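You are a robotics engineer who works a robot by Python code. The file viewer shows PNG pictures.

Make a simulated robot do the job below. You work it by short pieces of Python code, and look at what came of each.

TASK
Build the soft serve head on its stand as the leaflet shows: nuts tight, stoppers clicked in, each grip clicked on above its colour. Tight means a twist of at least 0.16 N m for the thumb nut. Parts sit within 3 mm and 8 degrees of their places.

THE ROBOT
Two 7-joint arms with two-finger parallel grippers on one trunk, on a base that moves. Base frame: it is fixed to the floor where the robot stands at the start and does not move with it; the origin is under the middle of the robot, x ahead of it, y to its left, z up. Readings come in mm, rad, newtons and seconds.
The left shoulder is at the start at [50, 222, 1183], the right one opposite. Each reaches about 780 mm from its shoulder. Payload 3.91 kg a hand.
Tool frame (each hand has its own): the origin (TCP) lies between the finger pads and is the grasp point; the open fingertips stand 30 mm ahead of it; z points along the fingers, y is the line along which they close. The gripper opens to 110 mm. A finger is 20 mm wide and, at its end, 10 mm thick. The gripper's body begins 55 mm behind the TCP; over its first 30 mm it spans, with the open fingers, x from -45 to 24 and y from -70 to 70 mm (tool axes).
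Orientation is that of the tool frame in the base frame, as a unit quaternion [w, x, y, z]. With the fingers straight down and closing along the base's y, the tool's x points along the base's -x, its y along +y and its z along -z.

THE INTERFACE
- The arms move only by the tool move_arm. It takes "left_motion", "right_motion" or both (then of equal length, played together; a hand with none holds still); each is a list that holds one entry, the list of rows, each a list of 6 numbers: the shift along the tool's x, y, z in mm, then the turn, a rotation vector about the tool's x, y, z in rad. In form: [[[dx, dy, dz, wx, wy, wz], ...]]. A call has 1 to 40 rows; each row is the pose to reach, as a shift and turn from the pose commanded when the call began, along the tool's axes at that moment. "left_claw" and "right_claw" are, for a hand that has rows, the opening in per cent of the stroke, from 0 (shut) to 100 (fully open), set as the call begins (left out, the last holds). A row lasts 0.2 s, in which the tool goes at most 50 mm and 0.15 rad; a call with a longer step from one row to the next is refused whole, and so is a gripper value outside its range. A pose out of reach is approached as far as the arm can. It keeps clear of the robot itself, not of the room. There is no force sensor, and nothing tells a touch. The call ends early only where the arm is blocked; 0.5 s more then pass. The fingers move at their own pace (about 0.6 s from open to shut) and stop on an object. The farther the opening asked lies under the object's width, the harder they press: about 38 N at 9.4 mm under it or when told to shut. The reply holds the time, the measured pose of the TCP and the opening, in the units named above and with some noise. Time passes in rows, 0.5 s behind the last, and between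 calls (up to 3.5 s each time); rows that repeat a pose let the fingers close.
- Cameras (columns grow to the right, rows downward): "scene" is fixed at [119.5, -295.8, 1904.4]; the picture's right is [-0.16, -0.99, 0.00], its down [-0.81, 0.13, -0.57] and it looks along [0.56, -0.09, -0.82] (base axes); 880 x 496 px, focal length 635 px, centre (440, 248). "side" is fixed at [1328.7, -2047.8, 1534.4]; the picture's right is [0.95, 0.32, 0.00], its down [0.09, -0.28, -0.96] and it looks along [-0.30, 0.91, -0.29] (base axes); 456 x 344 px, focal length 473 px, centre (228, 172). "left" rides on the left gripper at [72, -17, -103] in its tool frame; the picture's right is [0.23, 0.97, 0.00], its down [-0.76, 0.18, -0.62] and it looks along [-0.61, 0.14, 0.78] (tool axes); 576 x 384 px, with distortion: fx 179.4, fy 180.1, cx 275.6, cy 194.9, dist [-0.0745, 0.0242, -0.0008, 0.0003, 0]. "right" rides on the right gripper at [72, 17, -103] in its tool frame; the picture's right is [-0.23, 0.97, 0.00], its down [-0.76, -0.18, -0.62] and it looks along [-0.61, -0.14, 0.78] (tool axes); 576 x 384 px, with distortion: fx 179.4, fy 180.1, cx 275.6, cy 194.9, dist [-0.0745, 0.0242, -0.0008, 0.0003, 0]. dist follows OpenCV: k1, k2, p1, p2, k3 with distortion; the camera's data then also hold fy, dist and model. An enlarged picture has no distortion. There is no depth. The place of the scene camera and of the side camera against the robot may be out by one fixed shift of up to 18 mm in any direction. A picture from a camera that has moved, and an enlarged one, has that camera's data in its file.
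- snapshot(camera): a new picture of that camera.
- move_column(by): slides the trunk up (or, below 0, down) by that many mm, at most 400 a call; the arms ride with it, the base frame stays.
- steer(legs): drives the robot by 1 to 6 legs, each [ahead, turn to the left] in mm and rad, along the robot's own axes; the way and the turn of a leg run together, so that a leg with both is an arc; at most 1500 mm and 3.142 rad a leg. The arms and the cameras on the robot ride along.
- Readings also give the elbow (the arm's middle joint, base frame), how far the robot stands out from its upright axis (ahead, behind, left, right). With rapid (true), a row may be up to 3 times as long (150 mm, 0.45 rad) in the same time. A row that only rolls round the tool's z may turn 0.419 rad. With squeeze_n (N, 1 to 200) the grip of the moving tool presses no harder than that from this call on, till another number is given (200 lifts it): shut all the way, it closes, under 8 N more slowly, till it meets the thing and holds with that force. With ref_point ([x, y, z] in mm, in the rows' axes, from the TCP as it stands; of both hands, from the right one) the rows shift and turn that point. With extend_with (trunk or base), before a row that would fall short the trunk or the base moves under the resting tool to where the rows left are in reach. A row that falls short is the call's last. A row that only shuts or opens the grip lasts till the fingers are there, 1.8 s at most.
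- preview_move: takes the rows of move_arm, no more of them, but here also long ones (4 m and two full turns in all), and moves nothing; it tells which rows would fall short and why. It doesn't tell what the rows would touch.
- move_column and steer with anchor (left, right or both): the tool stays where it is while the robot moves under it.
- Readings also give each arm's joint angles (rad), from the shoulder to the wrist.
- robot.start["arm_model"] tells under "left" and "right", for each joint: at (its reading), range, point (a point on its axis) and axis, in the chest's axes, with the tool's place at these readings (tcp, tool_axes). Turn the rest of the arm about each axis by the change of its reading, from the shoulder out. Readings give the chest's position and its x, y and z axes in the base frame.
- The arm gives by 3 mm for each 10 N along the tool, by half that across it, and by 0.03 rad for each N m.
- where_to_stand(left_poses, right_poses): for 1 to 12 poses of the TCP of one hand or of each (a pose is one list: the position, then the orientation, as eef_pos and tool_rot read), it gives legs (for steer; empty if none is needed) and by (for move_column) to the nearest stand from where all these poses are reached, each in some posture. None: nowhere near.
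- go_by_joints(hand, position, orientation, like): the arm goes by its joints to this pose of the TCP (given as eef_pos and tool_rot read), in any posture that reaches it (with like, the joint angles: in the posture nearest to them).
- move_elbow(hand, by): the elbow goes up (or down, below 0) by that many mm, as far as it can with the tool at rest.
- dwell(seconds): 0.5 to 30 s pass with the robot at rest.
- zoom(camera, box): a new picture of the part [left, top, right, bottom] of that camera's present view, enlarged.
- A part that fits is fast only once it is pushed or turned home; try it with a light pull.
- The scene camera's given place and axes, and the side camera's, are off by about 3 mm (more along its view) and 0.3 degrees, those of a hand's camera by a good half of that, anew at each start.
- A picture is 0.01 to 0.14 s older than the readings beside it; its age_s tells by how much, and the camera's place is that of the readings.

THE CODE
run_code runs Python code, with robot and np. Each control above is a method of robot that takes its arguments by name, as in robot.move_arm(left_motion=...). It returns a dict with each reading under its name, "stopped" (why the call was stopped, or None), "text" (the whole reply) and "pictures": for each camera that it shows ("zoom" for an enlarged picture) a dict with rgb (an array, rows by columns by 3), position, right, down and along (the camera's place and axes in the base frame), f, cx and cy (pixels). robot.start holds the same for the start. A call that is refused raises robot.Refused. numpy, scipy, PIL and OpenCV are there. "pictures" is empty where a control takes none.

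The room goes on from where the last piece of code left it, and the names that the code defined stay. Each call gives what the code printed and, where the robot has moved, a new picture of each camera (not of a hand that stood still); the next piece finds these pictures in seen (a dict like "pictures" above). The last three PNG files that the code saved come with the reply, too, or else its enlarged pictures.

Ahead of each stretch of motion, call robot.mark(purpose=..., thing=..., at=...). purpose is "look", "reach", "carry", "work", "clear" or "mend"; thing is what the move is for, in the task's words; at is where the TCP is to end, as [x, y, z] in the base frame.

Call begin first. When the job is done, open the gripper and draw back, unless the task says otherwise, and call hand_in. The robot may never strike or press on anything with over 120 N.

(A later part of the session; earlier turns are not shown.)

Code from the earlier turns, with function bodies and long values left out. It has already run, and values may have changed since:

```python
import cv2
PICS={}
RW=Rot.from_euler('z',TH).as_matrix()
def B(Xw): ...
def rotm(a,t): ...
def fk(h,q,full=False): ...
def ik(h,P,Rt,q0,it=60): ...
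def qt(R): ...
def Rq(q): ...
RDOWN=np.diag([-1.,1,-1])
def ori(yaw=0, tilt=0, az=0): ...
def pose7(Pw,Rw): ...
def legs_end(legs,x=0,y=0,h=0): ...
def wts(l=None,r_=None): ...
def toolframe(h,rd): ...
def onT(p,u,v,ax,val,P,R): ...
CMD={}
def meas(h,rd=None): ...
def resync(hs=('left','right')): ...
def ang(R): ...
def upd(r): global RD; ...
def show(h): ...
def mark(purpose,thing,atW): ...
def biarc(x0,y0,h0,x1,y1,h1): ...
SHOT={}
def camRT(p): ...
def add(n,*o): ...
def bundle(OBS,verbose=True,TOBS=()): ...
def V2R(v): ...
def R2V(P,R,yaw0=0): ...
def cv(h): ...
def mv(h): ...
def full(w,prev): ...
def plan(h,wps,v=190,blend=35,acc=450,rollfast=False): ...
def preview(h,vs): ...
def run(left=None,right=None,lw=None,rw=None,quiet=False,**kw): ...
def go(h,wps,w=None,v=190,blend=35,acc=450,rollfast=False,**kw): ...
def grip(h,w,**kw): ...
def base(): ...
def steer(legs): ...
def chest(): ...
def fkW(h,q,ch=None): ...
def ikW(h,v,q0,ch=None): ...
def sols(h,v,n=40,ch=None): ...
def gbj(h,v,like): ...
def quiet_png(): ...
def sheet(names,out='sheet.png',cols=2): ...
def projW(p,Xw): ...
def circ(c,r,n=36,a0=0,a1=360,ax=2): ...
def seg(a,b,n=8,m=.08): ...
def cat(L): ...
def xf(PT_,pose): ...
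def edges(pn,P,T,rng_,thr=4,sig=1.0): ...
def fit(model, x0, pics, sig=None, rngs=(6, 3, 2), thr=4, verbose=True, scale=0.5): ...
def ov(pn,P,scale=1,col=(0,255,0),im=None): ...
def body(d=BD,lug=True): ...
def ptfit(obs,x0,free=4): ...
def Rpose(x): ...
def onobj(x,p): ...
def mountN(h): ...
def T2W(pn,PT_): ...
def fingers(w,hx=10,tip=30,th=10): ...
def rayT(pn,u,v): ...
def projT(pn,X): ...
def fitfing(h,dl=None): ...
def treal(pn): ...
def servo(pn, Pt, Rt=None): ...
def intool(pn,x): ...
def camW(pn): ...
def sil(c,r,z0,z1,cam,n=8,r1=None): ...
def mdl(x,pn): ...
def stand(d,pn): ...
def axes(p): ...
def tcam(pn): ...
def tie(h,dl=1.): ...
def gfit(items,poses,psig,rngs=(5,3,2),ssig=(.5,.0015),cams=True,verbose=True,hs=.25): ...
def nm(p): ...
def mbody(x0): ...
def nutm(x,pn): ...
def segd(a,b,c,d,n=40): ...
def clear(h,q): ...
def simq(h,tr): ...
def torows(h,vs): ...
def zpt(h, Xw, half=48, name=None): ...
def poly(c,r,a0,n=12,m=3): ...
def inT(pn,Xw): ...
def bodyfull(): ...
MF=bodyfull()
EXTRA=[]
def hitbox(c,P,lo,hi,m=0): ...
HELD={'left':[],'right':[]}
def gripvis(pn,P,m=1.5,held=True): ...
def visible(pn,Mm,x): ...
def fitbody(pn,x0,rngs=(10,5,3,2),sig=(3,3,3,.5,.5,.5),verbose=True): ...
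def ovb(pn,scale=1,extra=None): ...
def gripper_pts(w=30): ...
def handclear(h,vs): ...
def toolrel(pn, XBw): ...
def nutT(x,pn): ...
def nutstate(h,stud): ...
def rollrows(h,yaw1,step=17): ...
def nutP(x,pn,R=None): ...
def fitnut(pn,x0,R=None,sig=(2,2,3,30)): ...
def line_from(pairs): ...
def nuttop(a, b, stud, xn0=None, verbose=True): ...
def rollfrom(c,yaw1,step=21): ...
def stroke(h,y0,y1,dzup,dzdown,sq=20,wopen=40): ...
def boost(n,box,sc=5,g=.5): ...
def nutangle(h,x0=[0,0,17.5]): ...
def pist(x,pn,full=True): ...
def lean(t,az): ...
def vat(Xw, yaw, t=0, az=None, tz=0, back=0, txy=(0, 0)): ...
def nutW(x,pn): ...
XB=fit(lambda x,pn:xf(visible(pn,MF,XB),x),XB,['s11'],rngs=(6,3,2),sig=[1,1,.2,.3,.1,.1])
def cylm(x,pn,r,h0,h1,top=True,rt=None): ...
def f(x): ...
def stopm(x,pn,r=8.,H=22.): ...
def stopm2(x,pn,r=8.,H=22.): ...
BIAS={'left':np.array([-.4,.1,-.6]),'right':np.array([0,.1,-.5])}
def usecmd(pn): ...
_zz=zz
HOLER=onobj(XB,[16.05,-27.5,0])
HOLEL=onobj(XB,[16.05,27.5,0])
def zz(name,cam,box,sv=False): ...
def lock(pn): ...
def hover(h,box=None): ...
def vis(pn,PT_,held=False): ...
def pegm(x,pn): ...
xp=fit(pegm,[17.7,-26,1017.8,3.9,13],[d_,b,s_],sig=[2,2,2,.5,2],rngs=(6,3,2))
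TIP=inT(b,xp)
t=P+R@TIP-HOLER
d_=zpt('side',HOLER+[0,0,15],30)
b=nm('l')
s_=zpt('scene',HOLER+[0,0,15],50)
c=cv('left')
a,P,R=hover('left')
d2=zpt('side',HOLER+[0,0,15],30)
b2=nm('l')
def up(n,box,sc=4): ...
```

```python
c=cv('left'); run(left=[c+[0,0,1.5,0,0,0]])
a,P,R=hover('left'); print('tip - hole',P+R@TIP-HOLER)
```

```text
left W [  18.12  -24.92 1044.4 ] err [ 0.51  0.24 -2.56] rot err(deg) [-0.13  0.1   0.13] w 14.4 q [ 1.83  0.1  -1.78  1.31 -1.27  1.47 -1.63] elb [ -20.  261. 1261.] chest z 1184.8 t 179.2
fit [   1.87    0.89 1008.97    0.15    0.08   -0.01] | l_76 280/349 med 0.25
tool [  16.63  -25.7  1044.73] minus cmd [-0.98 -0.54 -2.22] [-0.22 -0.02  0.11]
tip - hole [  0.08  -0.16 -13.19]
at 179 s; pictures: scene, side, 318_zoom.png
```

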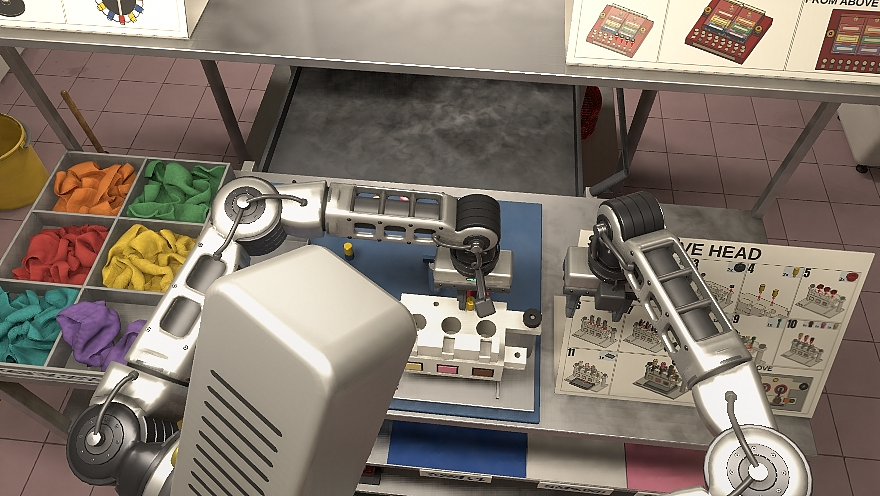

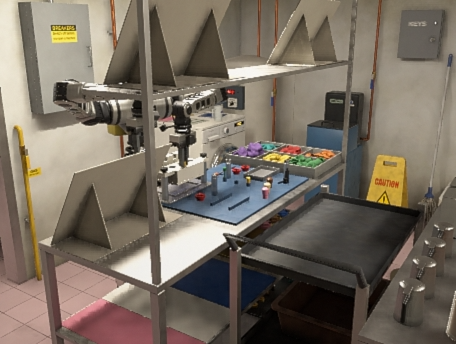

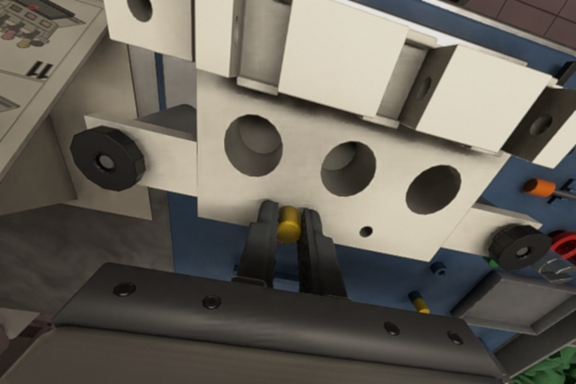

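```python
EXTRA.append(([8,-35.5,0],[24,-19.5,22])); HELD['left']=[]
def release(h,w,thing,dz=0):
    c=cv(h); mark('clear',thing,c[:3]+[0,0,35]); run(**{h:[c],h[0]+'w':w},quiet=True)
release('left',34,'stopper')
Y2=np.array([169.6,212.4,927.5]); mark('reach','stopper',Y2+[0,0,12])
c=cv('left')
go('left',[c+[0,0,35,0,0,0],[Y2[0]-10,Y2[1]-15,1060,0],[Y2[0],Y2[1],1010],[Y2[0],Y2[1],972]],blend=[15,45,10,0],v=[120,220,170,120])
a=zpt('left',Y2-[0,0,8],48); x=fit(stopm,Y2+[1,0,0],[a],sig=[3,3,.2],rngs=(14,6,3,2))
vg=servo(a,[x[0],x[1],940.5]); print(vg-cv('left'))
assert np.linalg.norm(x[:2]-Y2[:2])<3
go('left',[vg],v=80); grip('left',0,squeeze_n=200)
b=nm('l'); zz(b,'left',[225,125,325,192])
x2=fit(stopm2,[x[0],x[1],927.4],[b],sig=[3,3,.01],rngs=(14,6,2)); STP=inT(b,x2); print(STP,tcam(b)[0])
sheet([ov(a,stopm(x,a)[0]),ov(b,stopm(x2,b)[0])])
```

```text
left W [170.23 213.17 972.2 ] err [0.63 0.77 0.2 ] rot err(deg) [-0.13  0.1   0.13] w 34.2 q [ 1.71  0.7  -1.88  1.33 -1.41  1.38 -2.19] elb [ -13.  435. 1213.] chest z 1184.7 t 183.0
fit [169.93 212.16 926.85] | l_77 37/44 med 0.22
[  0.47  -1.42 -30.57   0.     0.     0.  ]
left W [169.37 212.11 941.  ] err [-0.7   1.13 -0.43] rot err(deg) [-0.13  0.1   0.13] w 34.2 q [ 1.65  0.69 -1.89  1.32 -1.44  1.33 -2.19] elb [  -9.  430. 1199.] chest z 1184.7 t 184.0
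left W [169.39 212.43 941.  ] err [-0.68  1.45 -0.43] rot err(deg) [-0.13  0.1   0.13] w 14.2 q [ 1.65  0.69 -1.89  1.32 -1.44  1.33 -2.19] elb [  -9.  430. 1199.] chest z 1184.7 t 184.6
fit [170.12 212.27 927.4 ] | l_78 20/30 med 0.19
[-1.52 -0.01 13.44] [168.63 212.28 940.84]
at 185 s; pictures: scene, left, side, sheet.png
```

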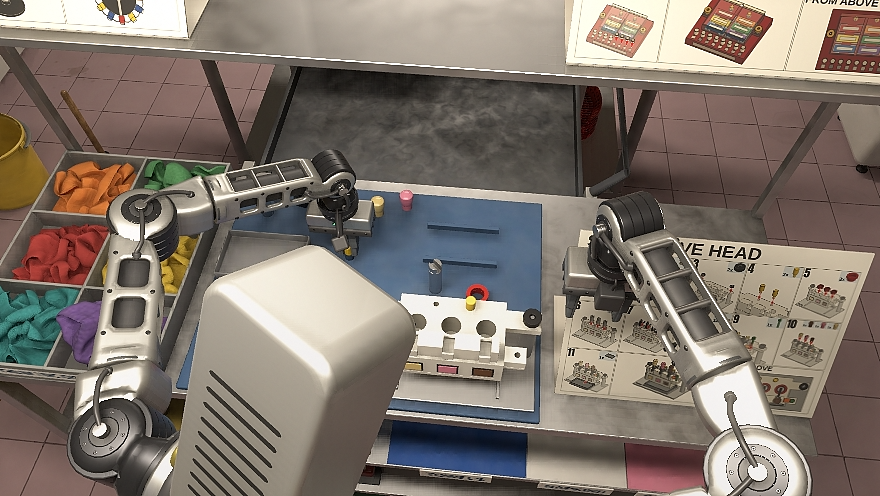

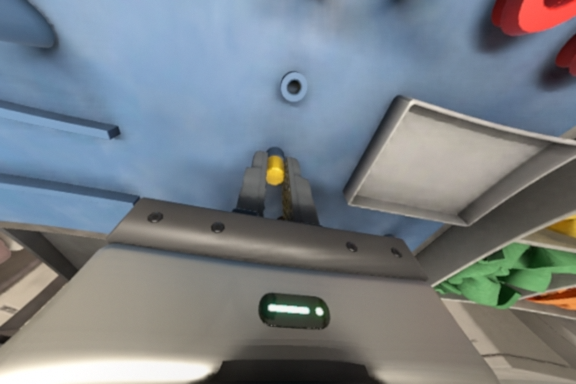

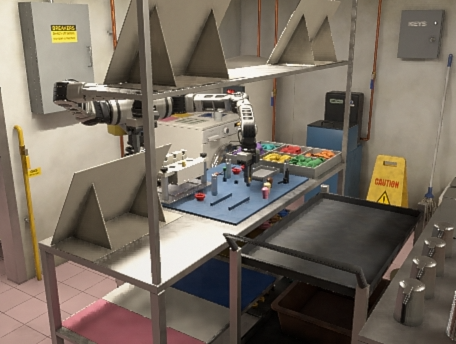

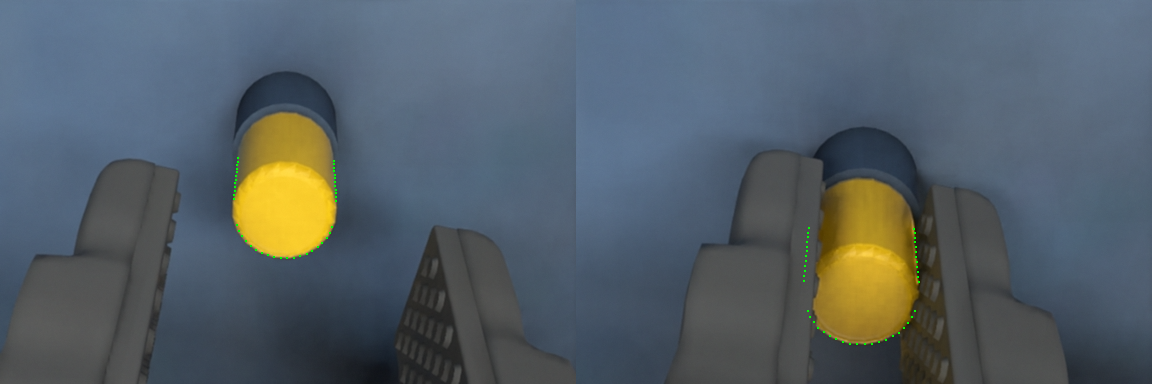

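```python
TIP=STP+[0.1,0,34.9]; BIAS['left']=np.array([-1.,-.2,.7])
vs=np.r_[HOLEL+[0,0,8]-RDOWN@TIP-BIAS['left'],0,0,0]
mark('carry','stopper',vs[:3]-[0,0,21])
c=cv('left')
go('left',[c+[0,0,30,0,0,0],[130,180,1085],vs+[0,0,20,0,0,0],vs],blend=[12,60,14,0],v=[70,220,220,70])
HELD['left']=[([-10,-9,10],[9,9,49])]
a,P,R=hover('left'); print('tip - hole',P+R@TIP-HOLEL)
d_=zpt('side',HOLEL+[0,0,15],30); b=nm('l'); zz(b,'left',[225,115,325,182])
def pegm(x,pn,r=3.9):
    cam=camW(pn); az=np.degrees(np.arctan2(x[1]-cam[1],x[0]-cam[0]))+180
    if PICS[pn]['cam']=='side': return cat([sil(x[:2],r,x[2]+1,x[2]+10,cam,10),circ(x[:3],r,10,az-55,az+55)])
    return cat([circ(x[:3],r,16,az-85,az+85)])
xp=fit(pegm,P+R@TIP,[d_,b],sig=[1,1,1],rngs=(5,3,2)); print('tip - hole',xp[:3]-HOLEL,inT(b,xp))
sheet([ovb(a),ov(b,pegm(xp,b)[0]),ov(d_,pegm(xp,d_)[0])])
```

```text
left W [  16.1    32.68 1064.9 ] err [-0.55  3.19  0.01] rot err(deg) [-0.13  0.1   0.13] w 14.2 q [ 1.89  0.3  -1.76  1.53 -1.26  1.49 -1.6 ] elb [ -11.  319. 1270.] chest z 1184.5 t 187.7
fit [   2.38    1.21 1008.53    0.15    0.     -0.06] | l_79 248/330 med 0.23
tool [  14.75   32.   1065.18] minus cmd [-1.91  2.51  0.29] [-0.13  0.11  0.03]
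tip - hole [-1.    2.6   7.59]
fit [  16.43   31.83 1016.4 ] | s_80 28/30 med 0.23; l_81 14/16 med 0.43
tip - hole [-0.65  2.55  7.15] [-1.77 -0.06 48.78]
at 188 s; pictures: scene, left, side, sheet.png
```

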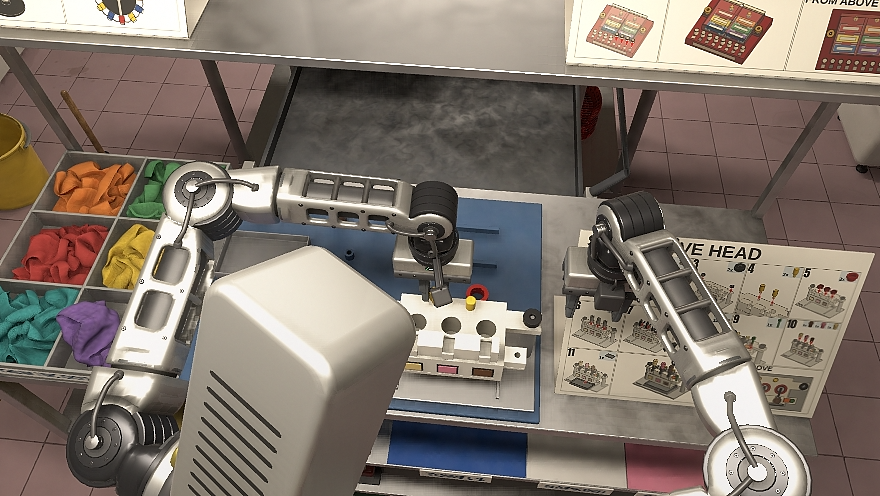

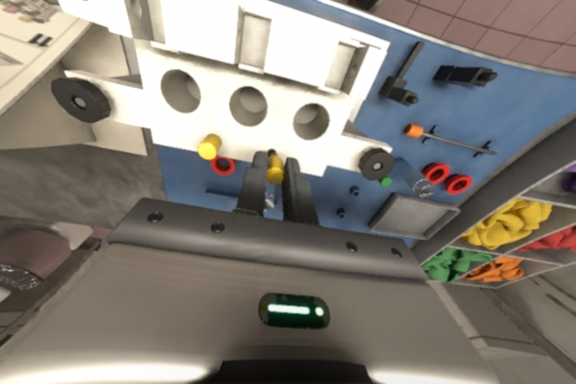

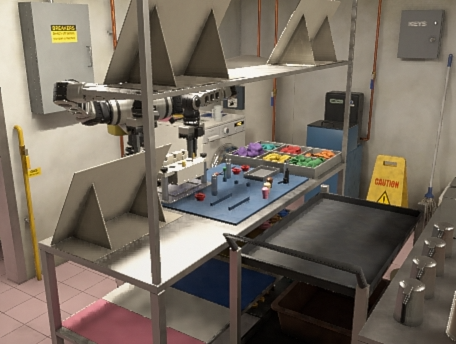

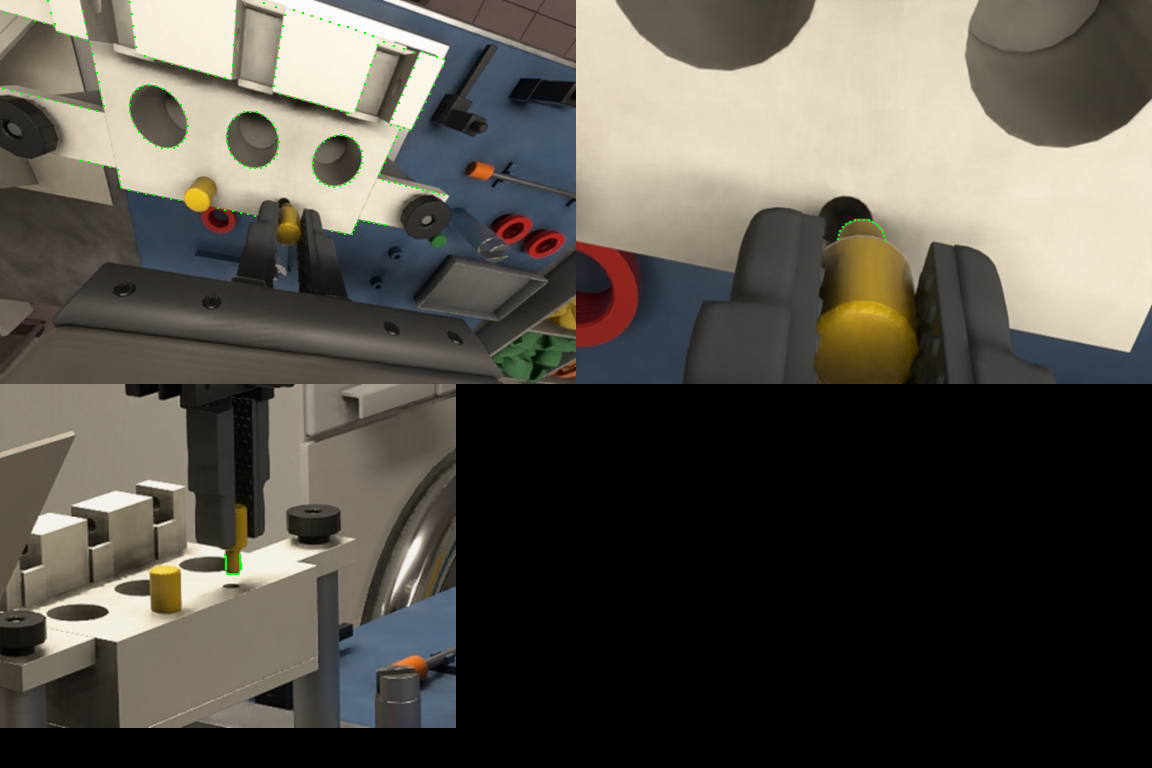

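```python
TIP=inT(b,xp)
def tiperr(h,TIP,target):
    a,P,R=hover(h); t=P+R@TIP-target; print('tip - target',t); return t,a
def nudge(h,d,v=25,**kw):
    c=cv(h); return go(h,[c+np.r_[d,np.zeros(6-len(d))]],v=v,**kw)
t=xp[:3]-HOLEL
nudge('left',[-t[0],-t[1],2.5-t[2]]); t,a=tiperr('left',TIP,HOLEL)
if np.hypot(*t[:2])>.55: nudge('left',[-t[0],-t[1],0]); t,a=tiperr('left',TIP,HOLEL)
if np.hypot(*t[:2])<.6:
    mark('work','stopper',[HOLEL[0],HOLEL[1],1044])
    nudge('left',[-t[0]*.7,-t[1]*.7,-t[2]-7]); t,a=tiperr('left',TIP,HOLEL)
    if t[2]<-5:
        nudge('left',[0,0,-(13.2+t[2])-6.3],v=20); t,a=tiperr('left',TIP,HOLEL)
b=nm('l'); zz(b,'left',[225,125,325,192]); d_=zpt('side',HOLEL+[0,0,15],30); sheet([b,d_])
```

```text
left W [  18.29   28.71 1061.1 ] err [0.99 1.77 0.86] rot err(deg) [-0.13  0.1   0.13] w 14.2 q [ 1.88  0.29 -1.76  1.51 -1.27  1.49 -1.61] elb [ -11.  314. 1268.] chest z 1184.5 t 188.6
fit [   1.08    1.76 1009.85    0.16    0.07   -0.11] | l_82 250/329 med 0.20
tool [  16.8    28.39 1060.48] minus cmd [-0.51  1.45  0.24] [-0.14  0.12  0.05]
tip - target [ 1.39 -1.07  2.44]
left W [  17.13   30.37 1060.5 ] err [1.21 2.35 0.26] rot err(deg) [-0.13  0.1   0.13] w 14.2 q [ 1.88  0.29 -1.76  1.52 -1.27  1.49 -1.6 ] elb [ -12.  316. 1272.] chest z 1184.5 t 188.9
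fit [   2.54    2.26 1009.59    0.12    0.06   -0.15] | l_83 247/328 med 0.24
tool [  15.36   28.92 1060.38] minus cmd [-0.56  0.9   0.14] [-0.14  0.13  0.04]
tip - target [-0.06 -0.54  2.35]
left W [  16.03   29.46 1052.4 ] err [0.07 1.06 1.5 ] rot err(deg) [-0.11 -0.01  0.13] w 14.2 q [ 1.87  0.29 -1.77  1.54 -1.28  1.47 -1.59] elb [ -10.  315. 1266.] chest z 1184.5 t 189.8
fit [   1.38    1.72 1009.54    0.2    -0.     -0.02] | l_84 241/325 med 0.21
tool [  14.7    29.73 1052.19] minus cmd [-1.26  1.34  1.29] [-0.16 -0.02  0.05]
tip - target [-0.59  0.26 -5.84]
left W [  16.61   29.2  1045.2 ] err [0.66 0.8  7.96] rot err(deg) [-0.23 -0.03  0.25] w 14.2 q [ 1.85  0.29 -1.78  1.54 -1.3   1.46 -1.59] elb [ -10.  314. 1259.] chest z 1184.0 t 190.8
fit [   2.27    1.85 1009.82    0.26    0.04   -0.1 ] | l_85 233/325 med 0.23
tool [  15.29   29.31 1044.84] minus cmd [-0.66  0.92  7.6 ] [-0.26 -0.17  0.12]
tip - target [  0.13  -0.25 -13.19]
at 191 s; pictures: scene, left, side, sheet.png
```

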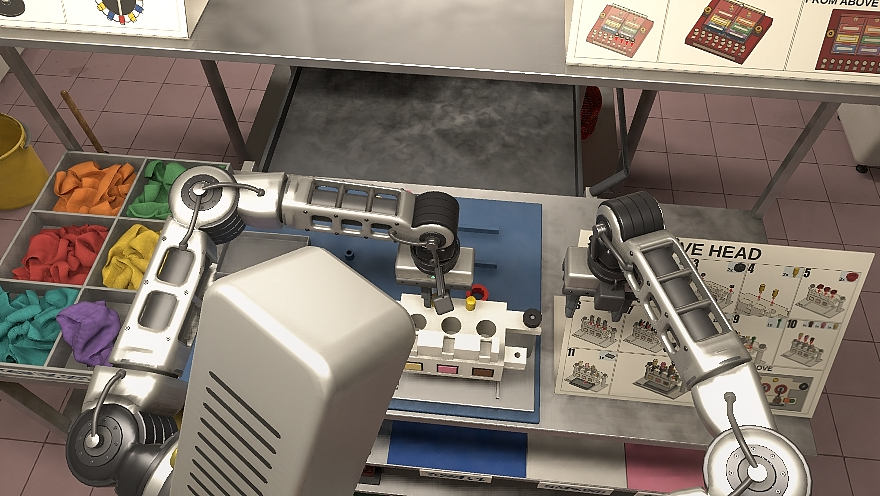

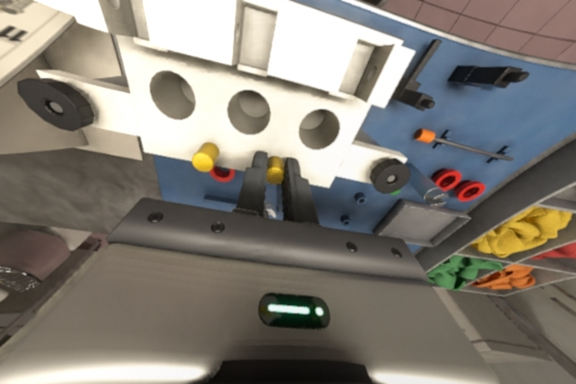

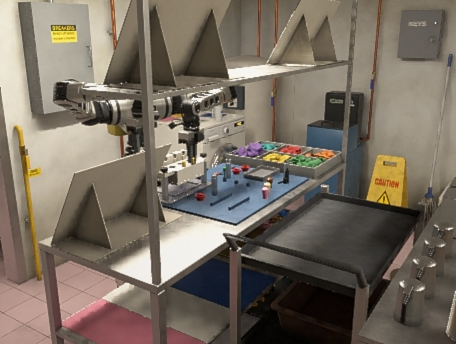

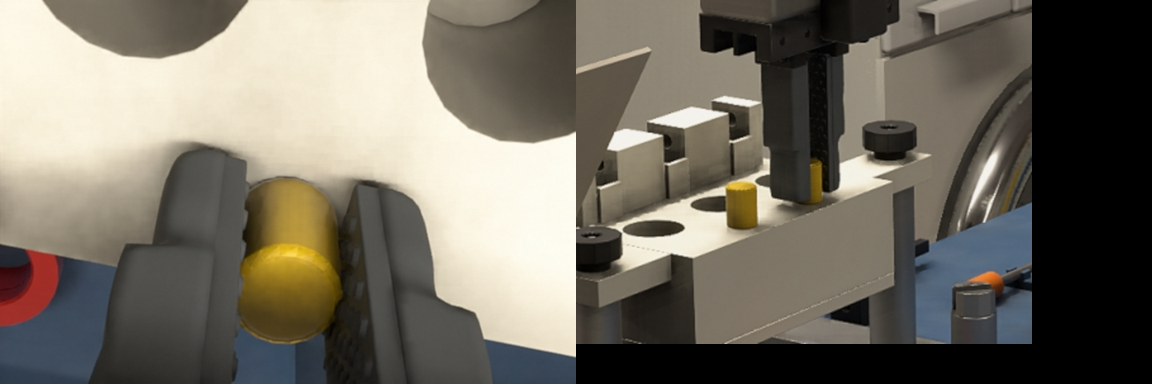

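```python
nudge('left',[0,0,10]); t,a=tiperr('left',TIP,HOLEL)
def sealm(x,pn):
    # x: cx,cy,ztop,Rout,Rin,flange,Rstem,H
    cam=camW(pn); az=np.degrees(np.arctan2(x[1]-cam[1],x[0]-cam[0]))
    L=[circ(x[:3],x[3],30,az-85,az+85),circ(x[:3],x[4],24)]
    if PICS[pn]['cam']=='side': L+=[sil(x[:2],x[3],x[2]-x[5],x[2],cam,5),circ([x[0],x[1],x[2]-x[5]],x[3],14,az+100,az+260),sil(x[:2],x[6],x[2]-x[7]+1,x[2]-x[5]-3,cam,5),circ([x[0],x[1],x[2]-x[7]],x[6],14,az+110,az+250)]
    return cat(L)
xs=fit(sealm,[102,-36,910,21,13,7,15.5,18],['n2','sd5','s0','r9','r7','r_12','r6'],sig=[3,3,3,2,2,2,2,2],rngs=(8,4,2))
sheet([ov(n,sealm(xs,n)[0]) for n in['n2','r9','r_12','r7']])
```

```text
left W [  16.76   29.03 1045.2 ] err [ 0.8   0.63 -2.04] rot err(deg) [ 0.01 -0.11 -0.1 ] w 14.2 q [ 1.85  0.29 -1.77  1.54 -1.29  1.46 -1.59] elb [  -9.  317. 1260.] chest z 1185.3 t 191.7
fit [   2.83    1.59 1008.45    0.17    0.02    0.04] | l_88 233/325 med 0.22
tool [  15.39   29.22 1044.83] minus cmd [-0.57  0.82 -2.4 ] [-0.08 -0.01  0.08]
tip - target [  0.09  -0.19 -13.2 ]
fit [101.73 -35.83 910.03  20.06  12.78   7.74  14.65  19.84] | n2 84/102 med 0.35; sd5 95/102 med 0.28; s0 47/54 med 0.21; r9 53/54 med 0.23; r7 45/54 med 0.24; r_12 5/54 med 1.19; r6 54/54 med 0.23
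at 192 s; pictures: scene, side, sheet.png
```

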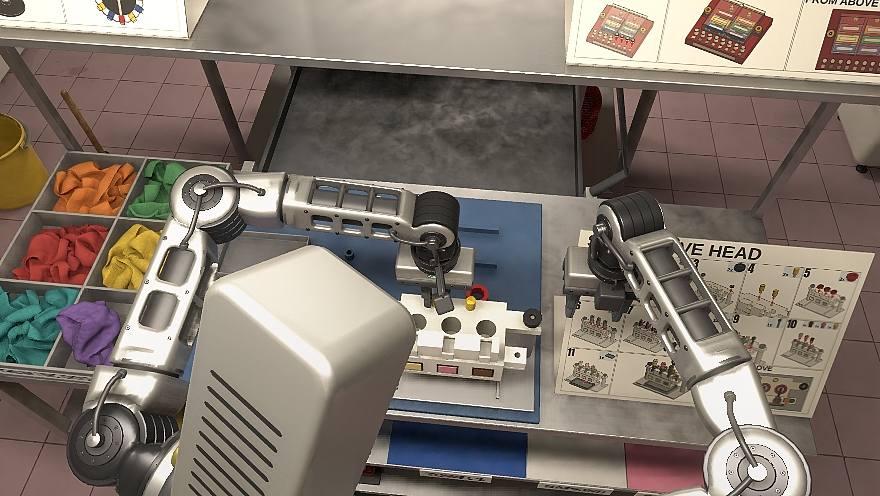

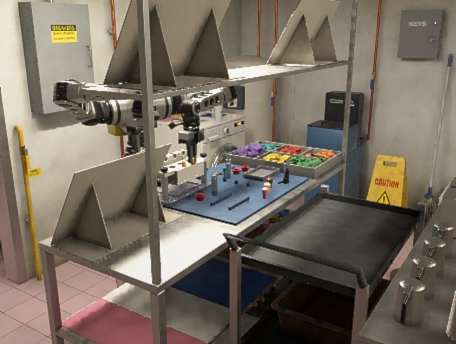

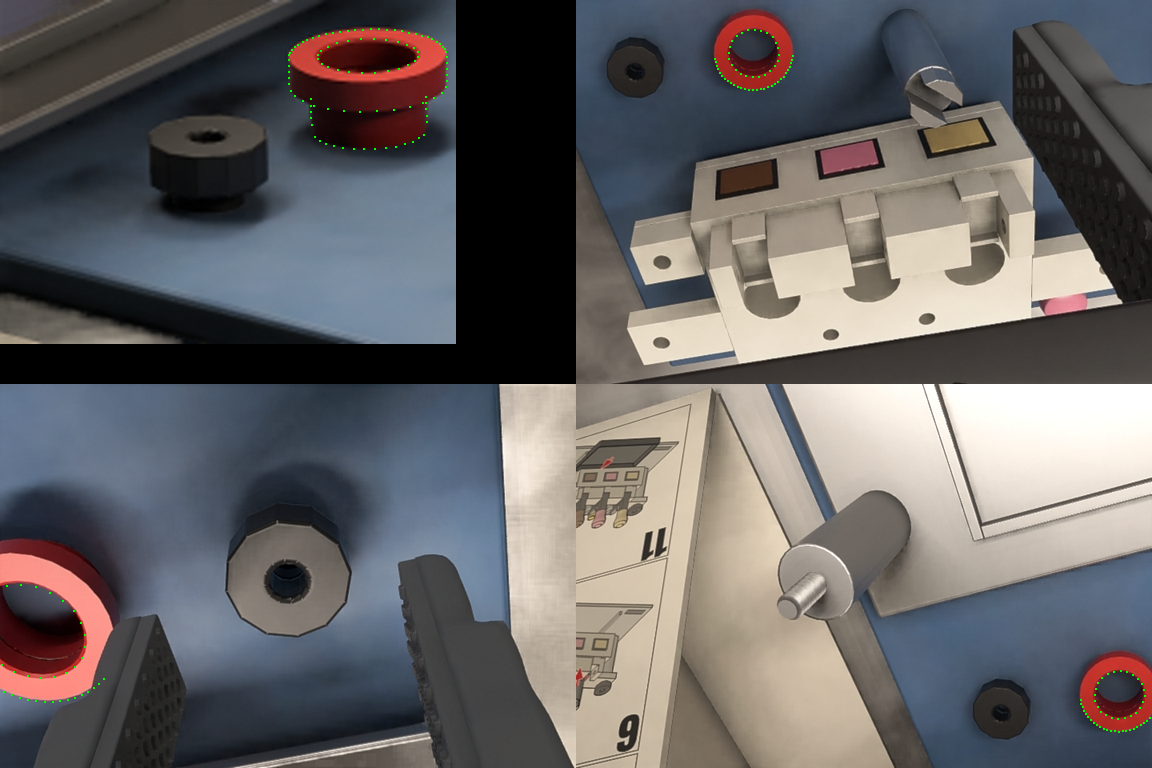

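```python
EXTRA.append(([8,19.5,0],[24,35.5,22])); HELD['left']=[]
def seal3(x,pn):
    cam=camW(pn); az=np.degrees(np.arctan2(x[1]-cam[1],x[0]-cam[0]))
    return cat([circ(x[:3],20.05,30,az-85,az+85),circ(x[:3],12.8,30)])
S2=fit(seal3,[33,332,910],['s1','l3','r4','sd2'],sig=[5,5,.1],rngs=(12,6,3,2)); S1=fit(seal3,[42,393,910],['s1','l3','r4','sd2'],sig=[5,5,.1],rngs=(12,6,3,2))
release('left',50,'stopper')
mark('reach','seal',S2+[0,0,24])
c=cv('left')
go('left',[c+[0,0,40,0,0,0],[S2[0],S2[1]-25,1075,0],[S2[0],S2[1],1010],[S2[0],S2[1],960]],blend=[15,50,10,0],v=[120,220,170,120])
a=zpt('left',S2,70); x=fit(seal3,S2,[a],sig=[3,3,.1],rngs=(14,6,3,2))
sheet([ov(a,seal3(x,a)[0])],cols=1)
```

```text
fit [ 34.22 331.29 909.88] | s1 59/60 med 0.36; l3 59/60 med 0.38; r4 49/60 med 0.15; sd2 46/60 med 0.33
fit [ 43.64 393.32 909.63] | s1 58/60 med 0.34; l3 54/60 med 0.43; r4 49/60 med 0.14; sd2 54/60 med 0.49
left W [ 34.1  331.45 959.  ] err [-0.12  0.17 -1.  ] rot err(deg) [ 0.   0.  -0.1] w 50.2 q [ 1.79  1.29 -1.95  2.07 -1.6   1.4  -2.02] elb [-106.  579. 1199.] chest z 1186.1 t 195.8
fit [ 35.49 330.67 909.92] | l_89 42/60 med 0.22
at 196 s; pictures: scene, left, side, sheet.png
```

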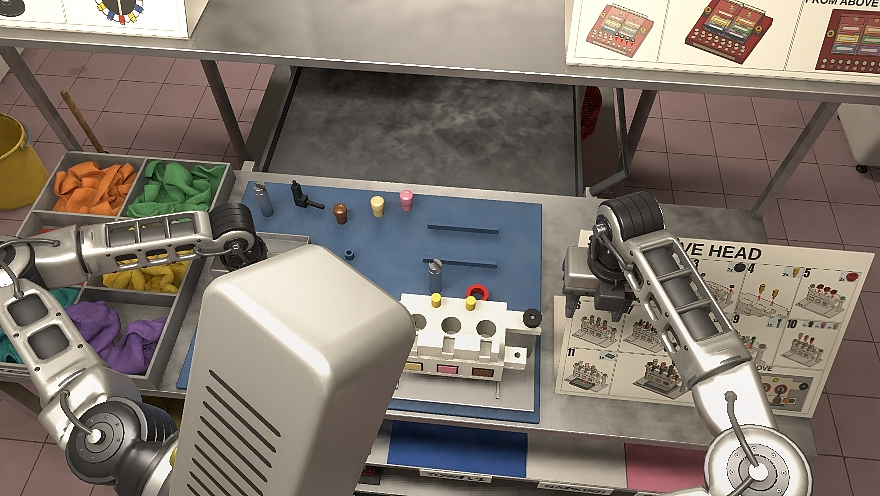

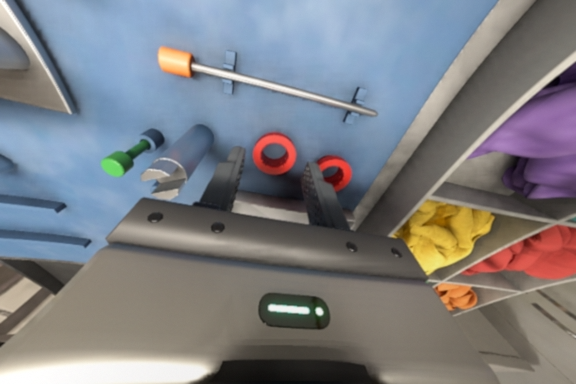

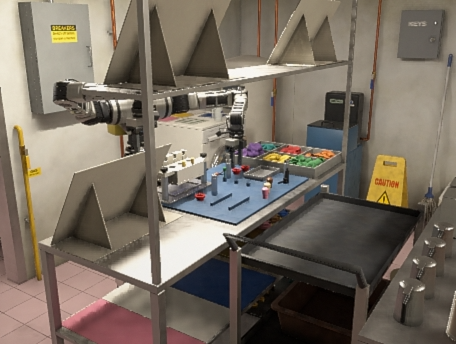

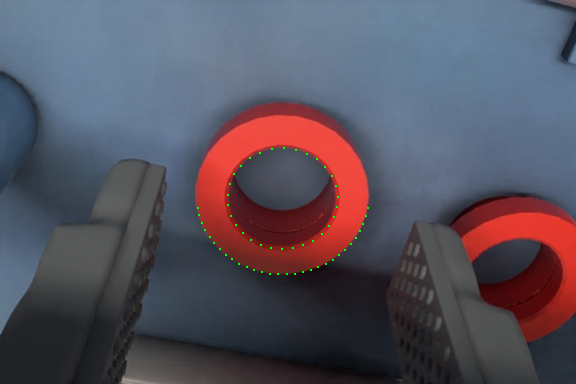

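```python
zz('rod1','left',[140,20,400,193]); zz('pB1','left',[120,110,240,210])
def sealfull(x,pn):
    cam=camW(pn); az=np.degrees(np.arctan2(x[1]-cam[1],x[0]-cam[0]))
    return cat([circ(x[:3],20.05,24,az-55,az+55),circ(x[:3],12.8,40),circ([x[0],x[1],x[2]-8],20.05,20,az+135,az+225)])
def pickseal(h,a,x):
    vg=servo(a,[x[0],x[1],933.8]); print(vg-cv(h))
    go(h,[vg],v=80); grip(h,0,squeeze_n=25)
    b=nm(h[0]); zz(b,h,[205,120,345,213])
    x2=fit(sealfull,x,[b],sig=[3,3,.5],rngs=(12,6,2)); S=inT(b,x2); print('seal in tool',S)
    return b,x2,S
b,x2,SL=pickseal('left',a,x)
BORE={k:onobj(XB,[-20,y,0]) for k,y in dict(L=55,M=0,R=-55).items()}
def carryto(h,TIP,target,gap,yaw=0,via=None,zsafe=1085,up=30,lean_=(0,0),thing='',sink=0,w=None):
    v=np.r_[0,0,0,yaw,lean_]; R=V2R(v); v[:3]=target+[0,0,gap]-R@TIP-BIAS[h]
    mark('carry',thing,v[:3]-[0,0,gap+sink]); c=cv(h)
    wps=[c+[0,0,up,0,0,0]]+(via or [])+[np.r_[v[:2],max(zsafe,v[2]+15),v[3:]],v]
    n=len(wps); tr=plan(h,wps,blend=[15]+[60]*(n-3)+[14,0],v=[90]+[220]*(n-2)+[70]); return tr
BIAS['left']=np.array([-1.,.5,.5])
TIP=SL+[0,0,20]; tr=carryto('left',TIP,BORE['M'],4,via=[[25,290,1090]],zsafe=1090,thing='seal',sink=12)
run(left=tr); HELD['left']=[([-21,-21,22],[21,21,44])]
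t,a=tiperr('left',TIP,BORE['M'])
sheet([ov(b,sealfull(x2,b)[0]),ovb(a)])
```

```text
[  1.83   0.13 -25.89   0.     0.     0.  ]
left W [ 36.61 332.12 933.1 ] err [ 0.57  0.7  -1.01] rot err(deg) [ 0.   0.  -0.1] w 50.2 q [ 1.73  1.28 -1.97  2.05 -1.64  1.33 -2.02] elb [-102.  573. 1194.] chest z 1186.1 t 196.7
left W [ 36.64 332.02 933.1 ] err [ 0.59  0.6  -1.01] rot err(deg) [ 0.   0.  -0.1] w 39.0 q [ 1.73  1.28 -1.97  2.05 -1.65  1.33 -2.02] elb [-102.  573. 1194.] chest z 1186.1 t 197.6
fit [ 35.84 334.15 909.67] | l_90 60/84 med 0.25
seal in tool [ 0.31  0.15 23.76]
left W [ -15.15    0.3  1057.  ] err [ 1.85 -0.7   1.  ] rot err(deg) [ 0.   0.  -0.1] w 39.0 q [ 1.89  0.2  -1.76  1.53 -1.25  1.46 -1.51] elb [ -16.  291. 1274.] chest z 1182.9 t 201.3
fit [   1.99    1.49 1008.33    0.18    0.07   -0.06] | l_91 283/308 med 0.25
tool [ -17.01    1.6  1057.58] minus cmd [-0.01  0.6   1.58] [-0.09 -0.02  0.04]
tip - target [1.57 0.02 4.62]
at 201 s; pictures: scene, left, side, sheet.png
```

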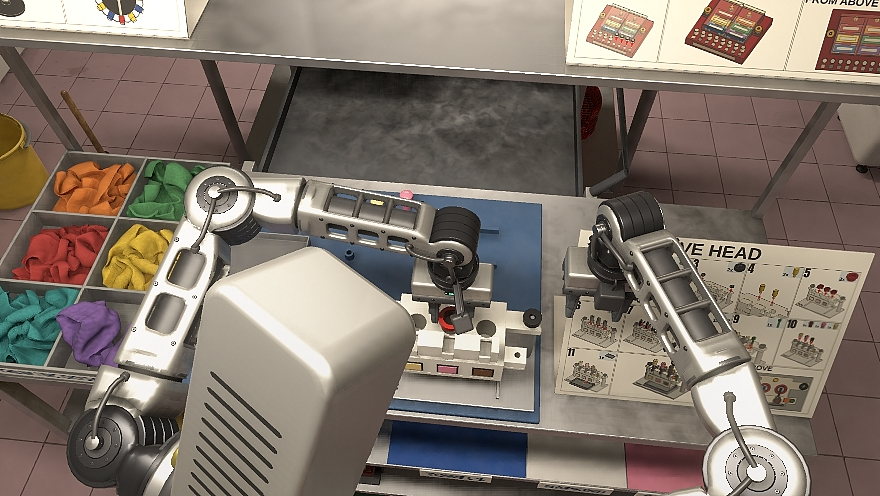

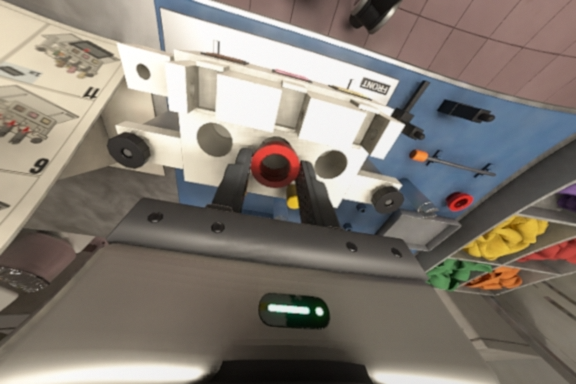

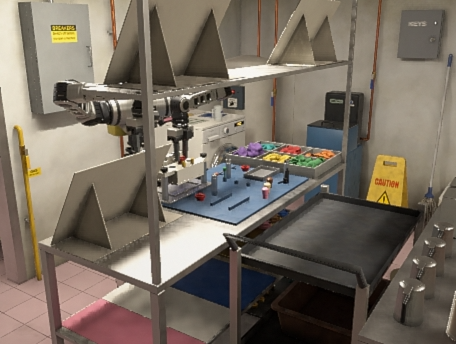

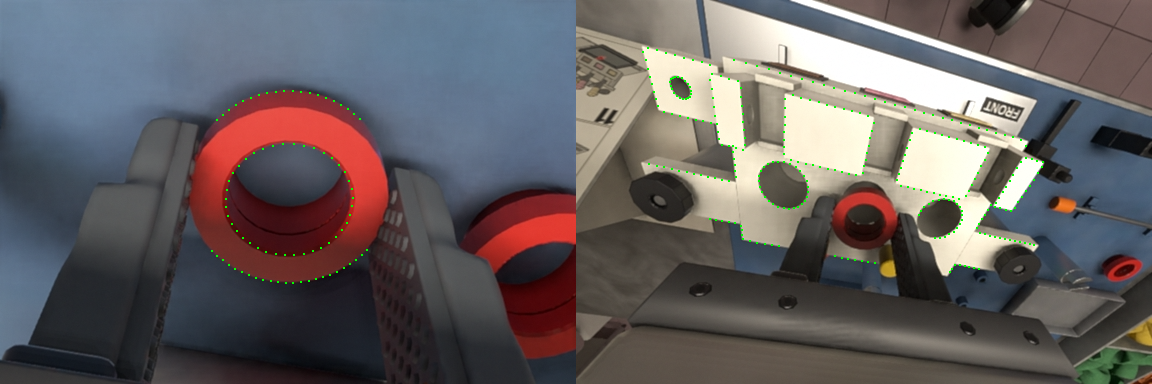

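```python
def align(h,TIP,target,t,tol=.6,gap=2.,n=3):
    for i in range(n):
        if np.hypot(*t[:2])<tol and t[2]<gap+4: break
        nudge(h,[-t[0],-t[1],min(0,gap-t[2])],quiet=True); t,a=tiperr(h,TIP,target)
    return t
def seat(h,TIP,target,t,depth,press,v=25,first=None):
    c=cv(h); d=-(t[2]+depth+press)
    go(h,[c+[-t[0]*.7,-t[1]*.7,min(-1.,-t[2]*.6),0,0,0],c+[-t[0]*.7,-t[1]*.7,d,0,0,0]],v=v,blend=1)
    return tiperr(h,TIP,target)
t=align('left',TIP,BORE['M'],t,.6)
t,a=seat('left',TIP,BORE['M'],t,12,1.5)
b=nm('l'); zz(b,'left',[205,120,345,213]); d_=zpt('side',BORE['M']+[0,0,15],30)
sheet([ov(b,sealfull(x2*0+tcam(b)[0]+tcam(b)[1]@SL,b)[0]),d_])
```

```text
fit [   2.85    2.15 1009.05    0.16    0.08   -0.07] | l_92 280/305 med 0.21
tool [ -19.08    1.41 1055.29] minus cmd [-0.51  0.43  1.91] [-0.08 -0.03  0.08]
tip - target [-0.49 -0.17  2.33]
left W [ -18.48    1.18 1041.  ] err [-0.26  0.08  3.45] rot err(deg) [ 0.   0.  -0.1] w 39.0 q [ 1.87  0.2  -1.78  1.55 -1.28  1.43 -1.49] elb [ -15.  286. 1264.] chest z 1183.1 t 202.9
fit [   1.52    1.54 1010.23    0.17    0.03    0.04] | l_93 292/303 med 0.20
tool [ -19.29    2.11 1040.87] minus cmd [-1.06  1.01  3.31] [-0.09 -0.16  0.05]
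tip - target [ -0.6    0.53 -12.09]
at 203 s; pictures: scene, left, side, sheet.png
```

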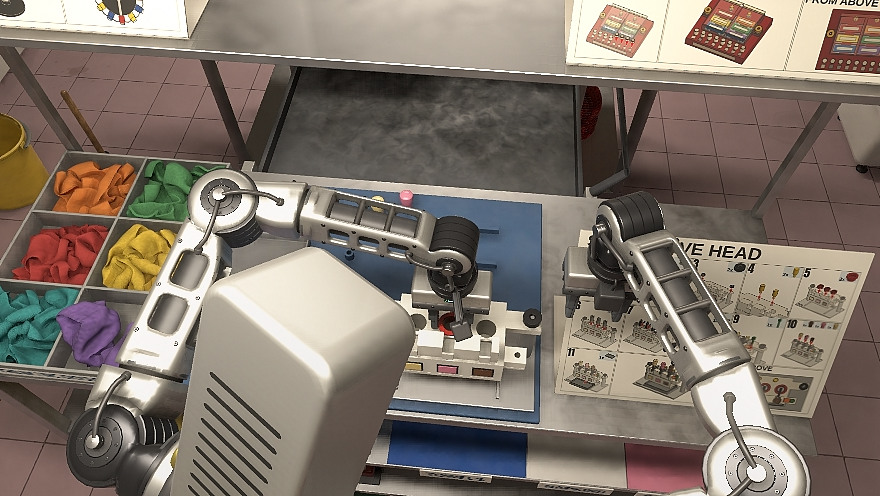

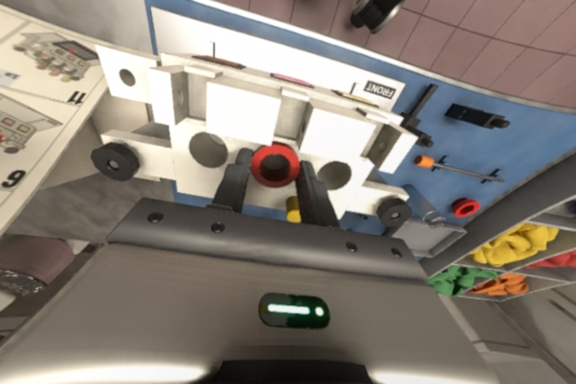

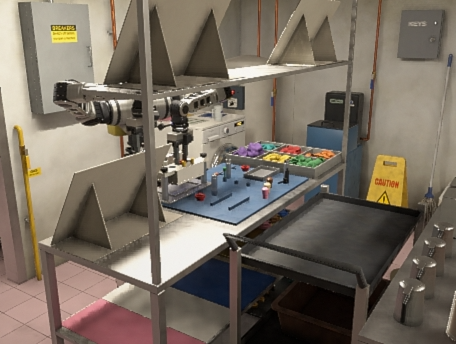

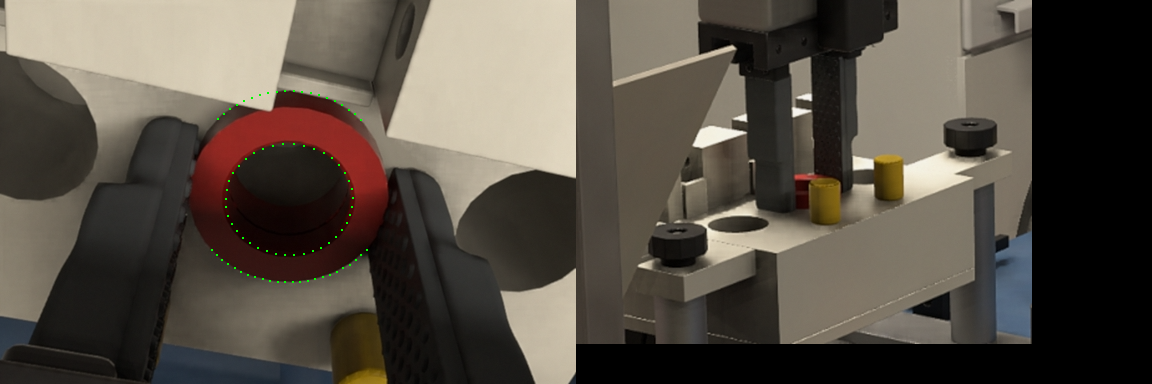

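```python
EXTRA.append(([-40,-20,0],[0,20,8])); HELD['left']=[]
release('left',50,'seal')
mark('reach','seal',S1+[0,0,24])
c=cv('left')
go('left',[c+[0,0,50,0,0,0],[S1[0]-5,S1[1]-25,1075,0],[S1[0],S1[1],1010],[S1[0],S1[1],960]],blend=[15,50,10,0],v=[120,220,170,120])
a=zpt('left',S1,70); x=fit(seal3,S1,[a],sig=[3,3,.1],rngs=(14,6,3,2))
assert np.linalg.norm(x[:2]-S1[:2])<4
zz('tray1','left',[130,150,400,260])
b,x2,SL=pickseal('left',a,x)
BIAS['left']=np.array([-.6,.6,1.])
TIP=SL+[0,0,20]; tr=carryto('left',TIP,BORE['L'],4,via=[[35,340,1090]],zsafe=1090,thing='seal',sink=12)
run(left=tr); HELD['left']=[([-21,-21,22],[21,21,44])]
t,a=tiperr('left',TIP,BORE['L'])
sheet([ov(b,sealfull(x2,b)[0]),ovb(a)])
```

```text
left W [ 44.39 393.35 960.8 ] err [0.75 0.03 0.8 ] rot err(deg) [ 0.   0.  -0.1] w 49.7 q [ 1.83  1.46 -1.96  2.03 -1.6   1.44 -2.23] elb [-147.  608. 1188.] chest z 1181.6 t 207.6
fit [ 44.74 393.67 909.6 ] | l_96 40/60 med 0.19
[  1.33  -0.4  -25.73   0.     0.     0.  ]
left W [ 46.29 394.78 934.4 ] err [1.32 1.86 0.13] rot err(deg) [ 0.   0.  -0.1] w 49.7 q [ 1.77  1.45 -1.99  2.01 -1.64  1.36 -2.23] elb [-142.  606. 1184.] chest z 1181.6 t 208.6
left W [ 46.41 394.71 934.4 ] err [1.45 1.79 0.13] rot err(deg) [ 0.   0.  -0.1] w 37.5 q [ 1.77  1.45 -1.99  2.01 -1.64  1.36 -2.23] elb [-142.  606. 1184.] chest z 1181.6 t 209.6
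fit [ 45.62 393.93 909.86] | l_97 56/84 med 0.28
seal in tool [-0.19  0.13 24.58]
left W [ -18.12   54.86 1056.8 ] err [-0.12 -0.14  0.8 ] rot err(deg) [ 0.   0.  -0.1] w 37.3 q [ 1.92  0.37 -1.78  1.74 -1.26  1.44 -1.48] elb [ -15.  343. 1276.] chest z 1182.5 t 213.3
fit [   2.77    0.96 1008.89    0.22   -0.04    0.  ] | l_98 206/272 med 0.20
tool [ -19.9    54.34 1056.55] minus cmd [-1.9  -0.66  0.55] [-0.03 -0.14  0.08]
tip - target [-0.54 -2.22  2.79]
at 213 s; pictures: scene, left, side, sheet.png
```

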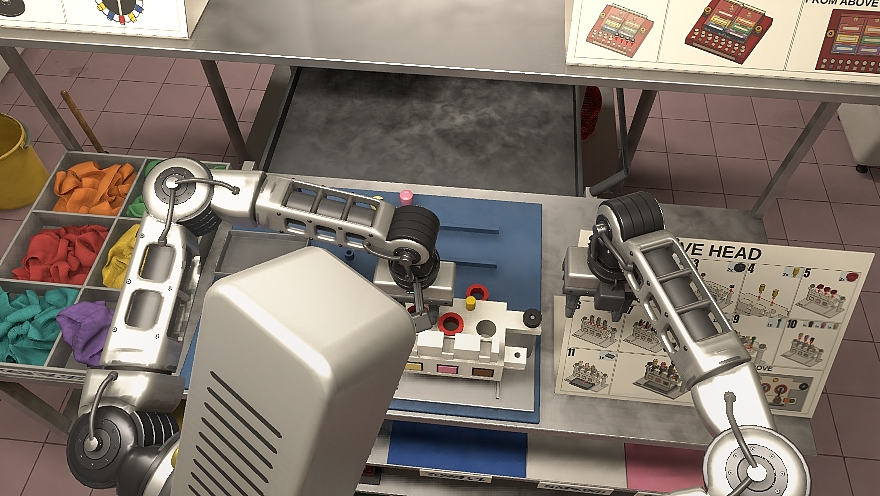

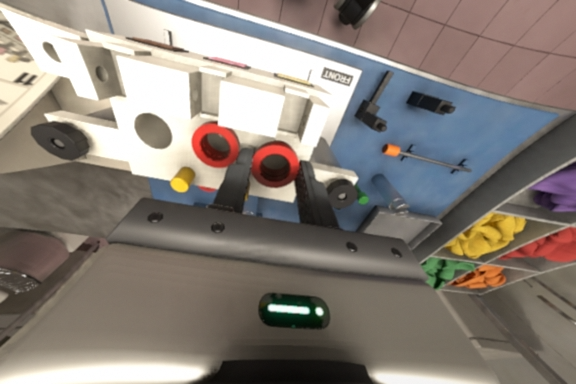

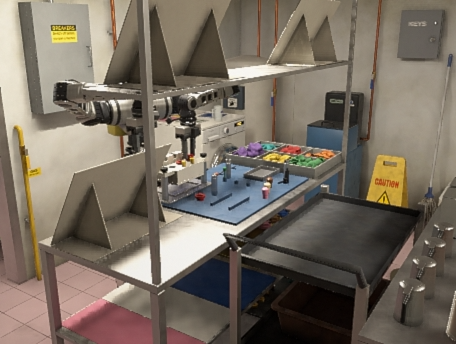

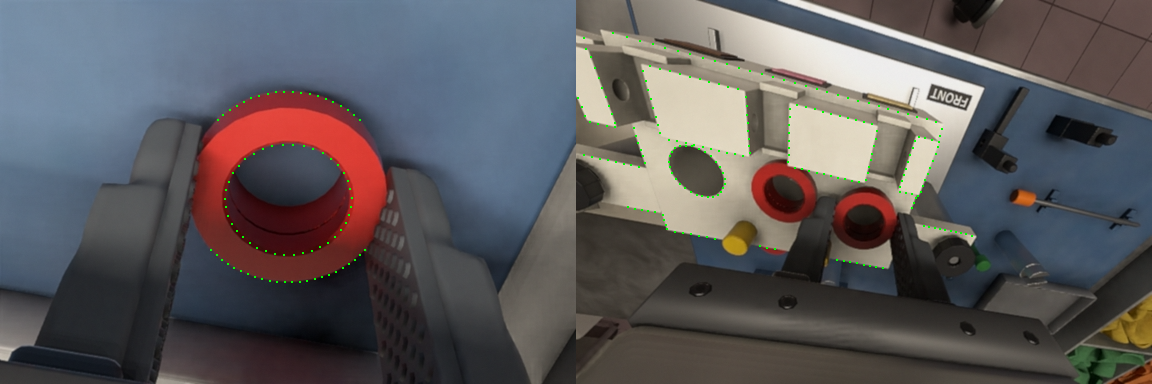

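```python
t=align('left',TIP,BORE['L'],t,.7)
t,a=seat('left',TIP,BORE['L'],t,12,1.5)
b=nm('l'); zz(b,'left',[205,120,345,213])
sheet([ov(b,sealfull(tcam(b)[0]+tcam(b)[1]@SL,b)[0]),'pB1','lc1','r9'])
```

```text
fit [   2.49    1.84 1009.35    0.22   -0.06   -0.08] | l_99 199/270 med 0.23
tool [ -20.11   57.41 1055.89] minus cmd [-2.65  0.19  0.68] [ 0.   -0.09  0.06]
tip - target [-0.79  0.88  2.13]
fit [   2.07    1.95 1009.09    0.27   -0.03    0.09] | l_100 198/270 med 0.22
tool [ -18.21   56.49 1056.16] minus cmd [-1.54  0.15  1.08] [ 0.05 -0.08  0.13]
tip - target [ 1.11 -0.    2.4 ]
fit [   2.3     1.83 1008.12    0.07   -0.15   -0.06] | l_101 202/271 med 0.23
tool [ -19.39   57.04 1055.83] minus cmd [-1.62  0.7   1.16] [ 0.04 -0.07  0.09]
tip - target [-0.09  0.54  2.07]
left W [ -19.53   57.07 1042.1 ] err [-1.82  1.11  3.  ] rot err(deg) [0.11 0.01 0.02] w 37.3 q [ 1.9   0.38 -1.8   1.75 -1.29  1.42 -1.48] elb [ -13.  343. 1273.] chest z 1182.6 t 216.0
fit [   1.73    1.82 1008.06    0.16   -0.01    0.08] | l_102 198/262 med 0.20
tool [ -19.57   56.52 1041.49] minus cmd [-1.86  0.56  2.4 ] [-0.03 -0.18  0.09]
tip - target [ -0.18  -0.03 -12.26]
at 216 s; pictures: scene, left, side, sheet.png
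```

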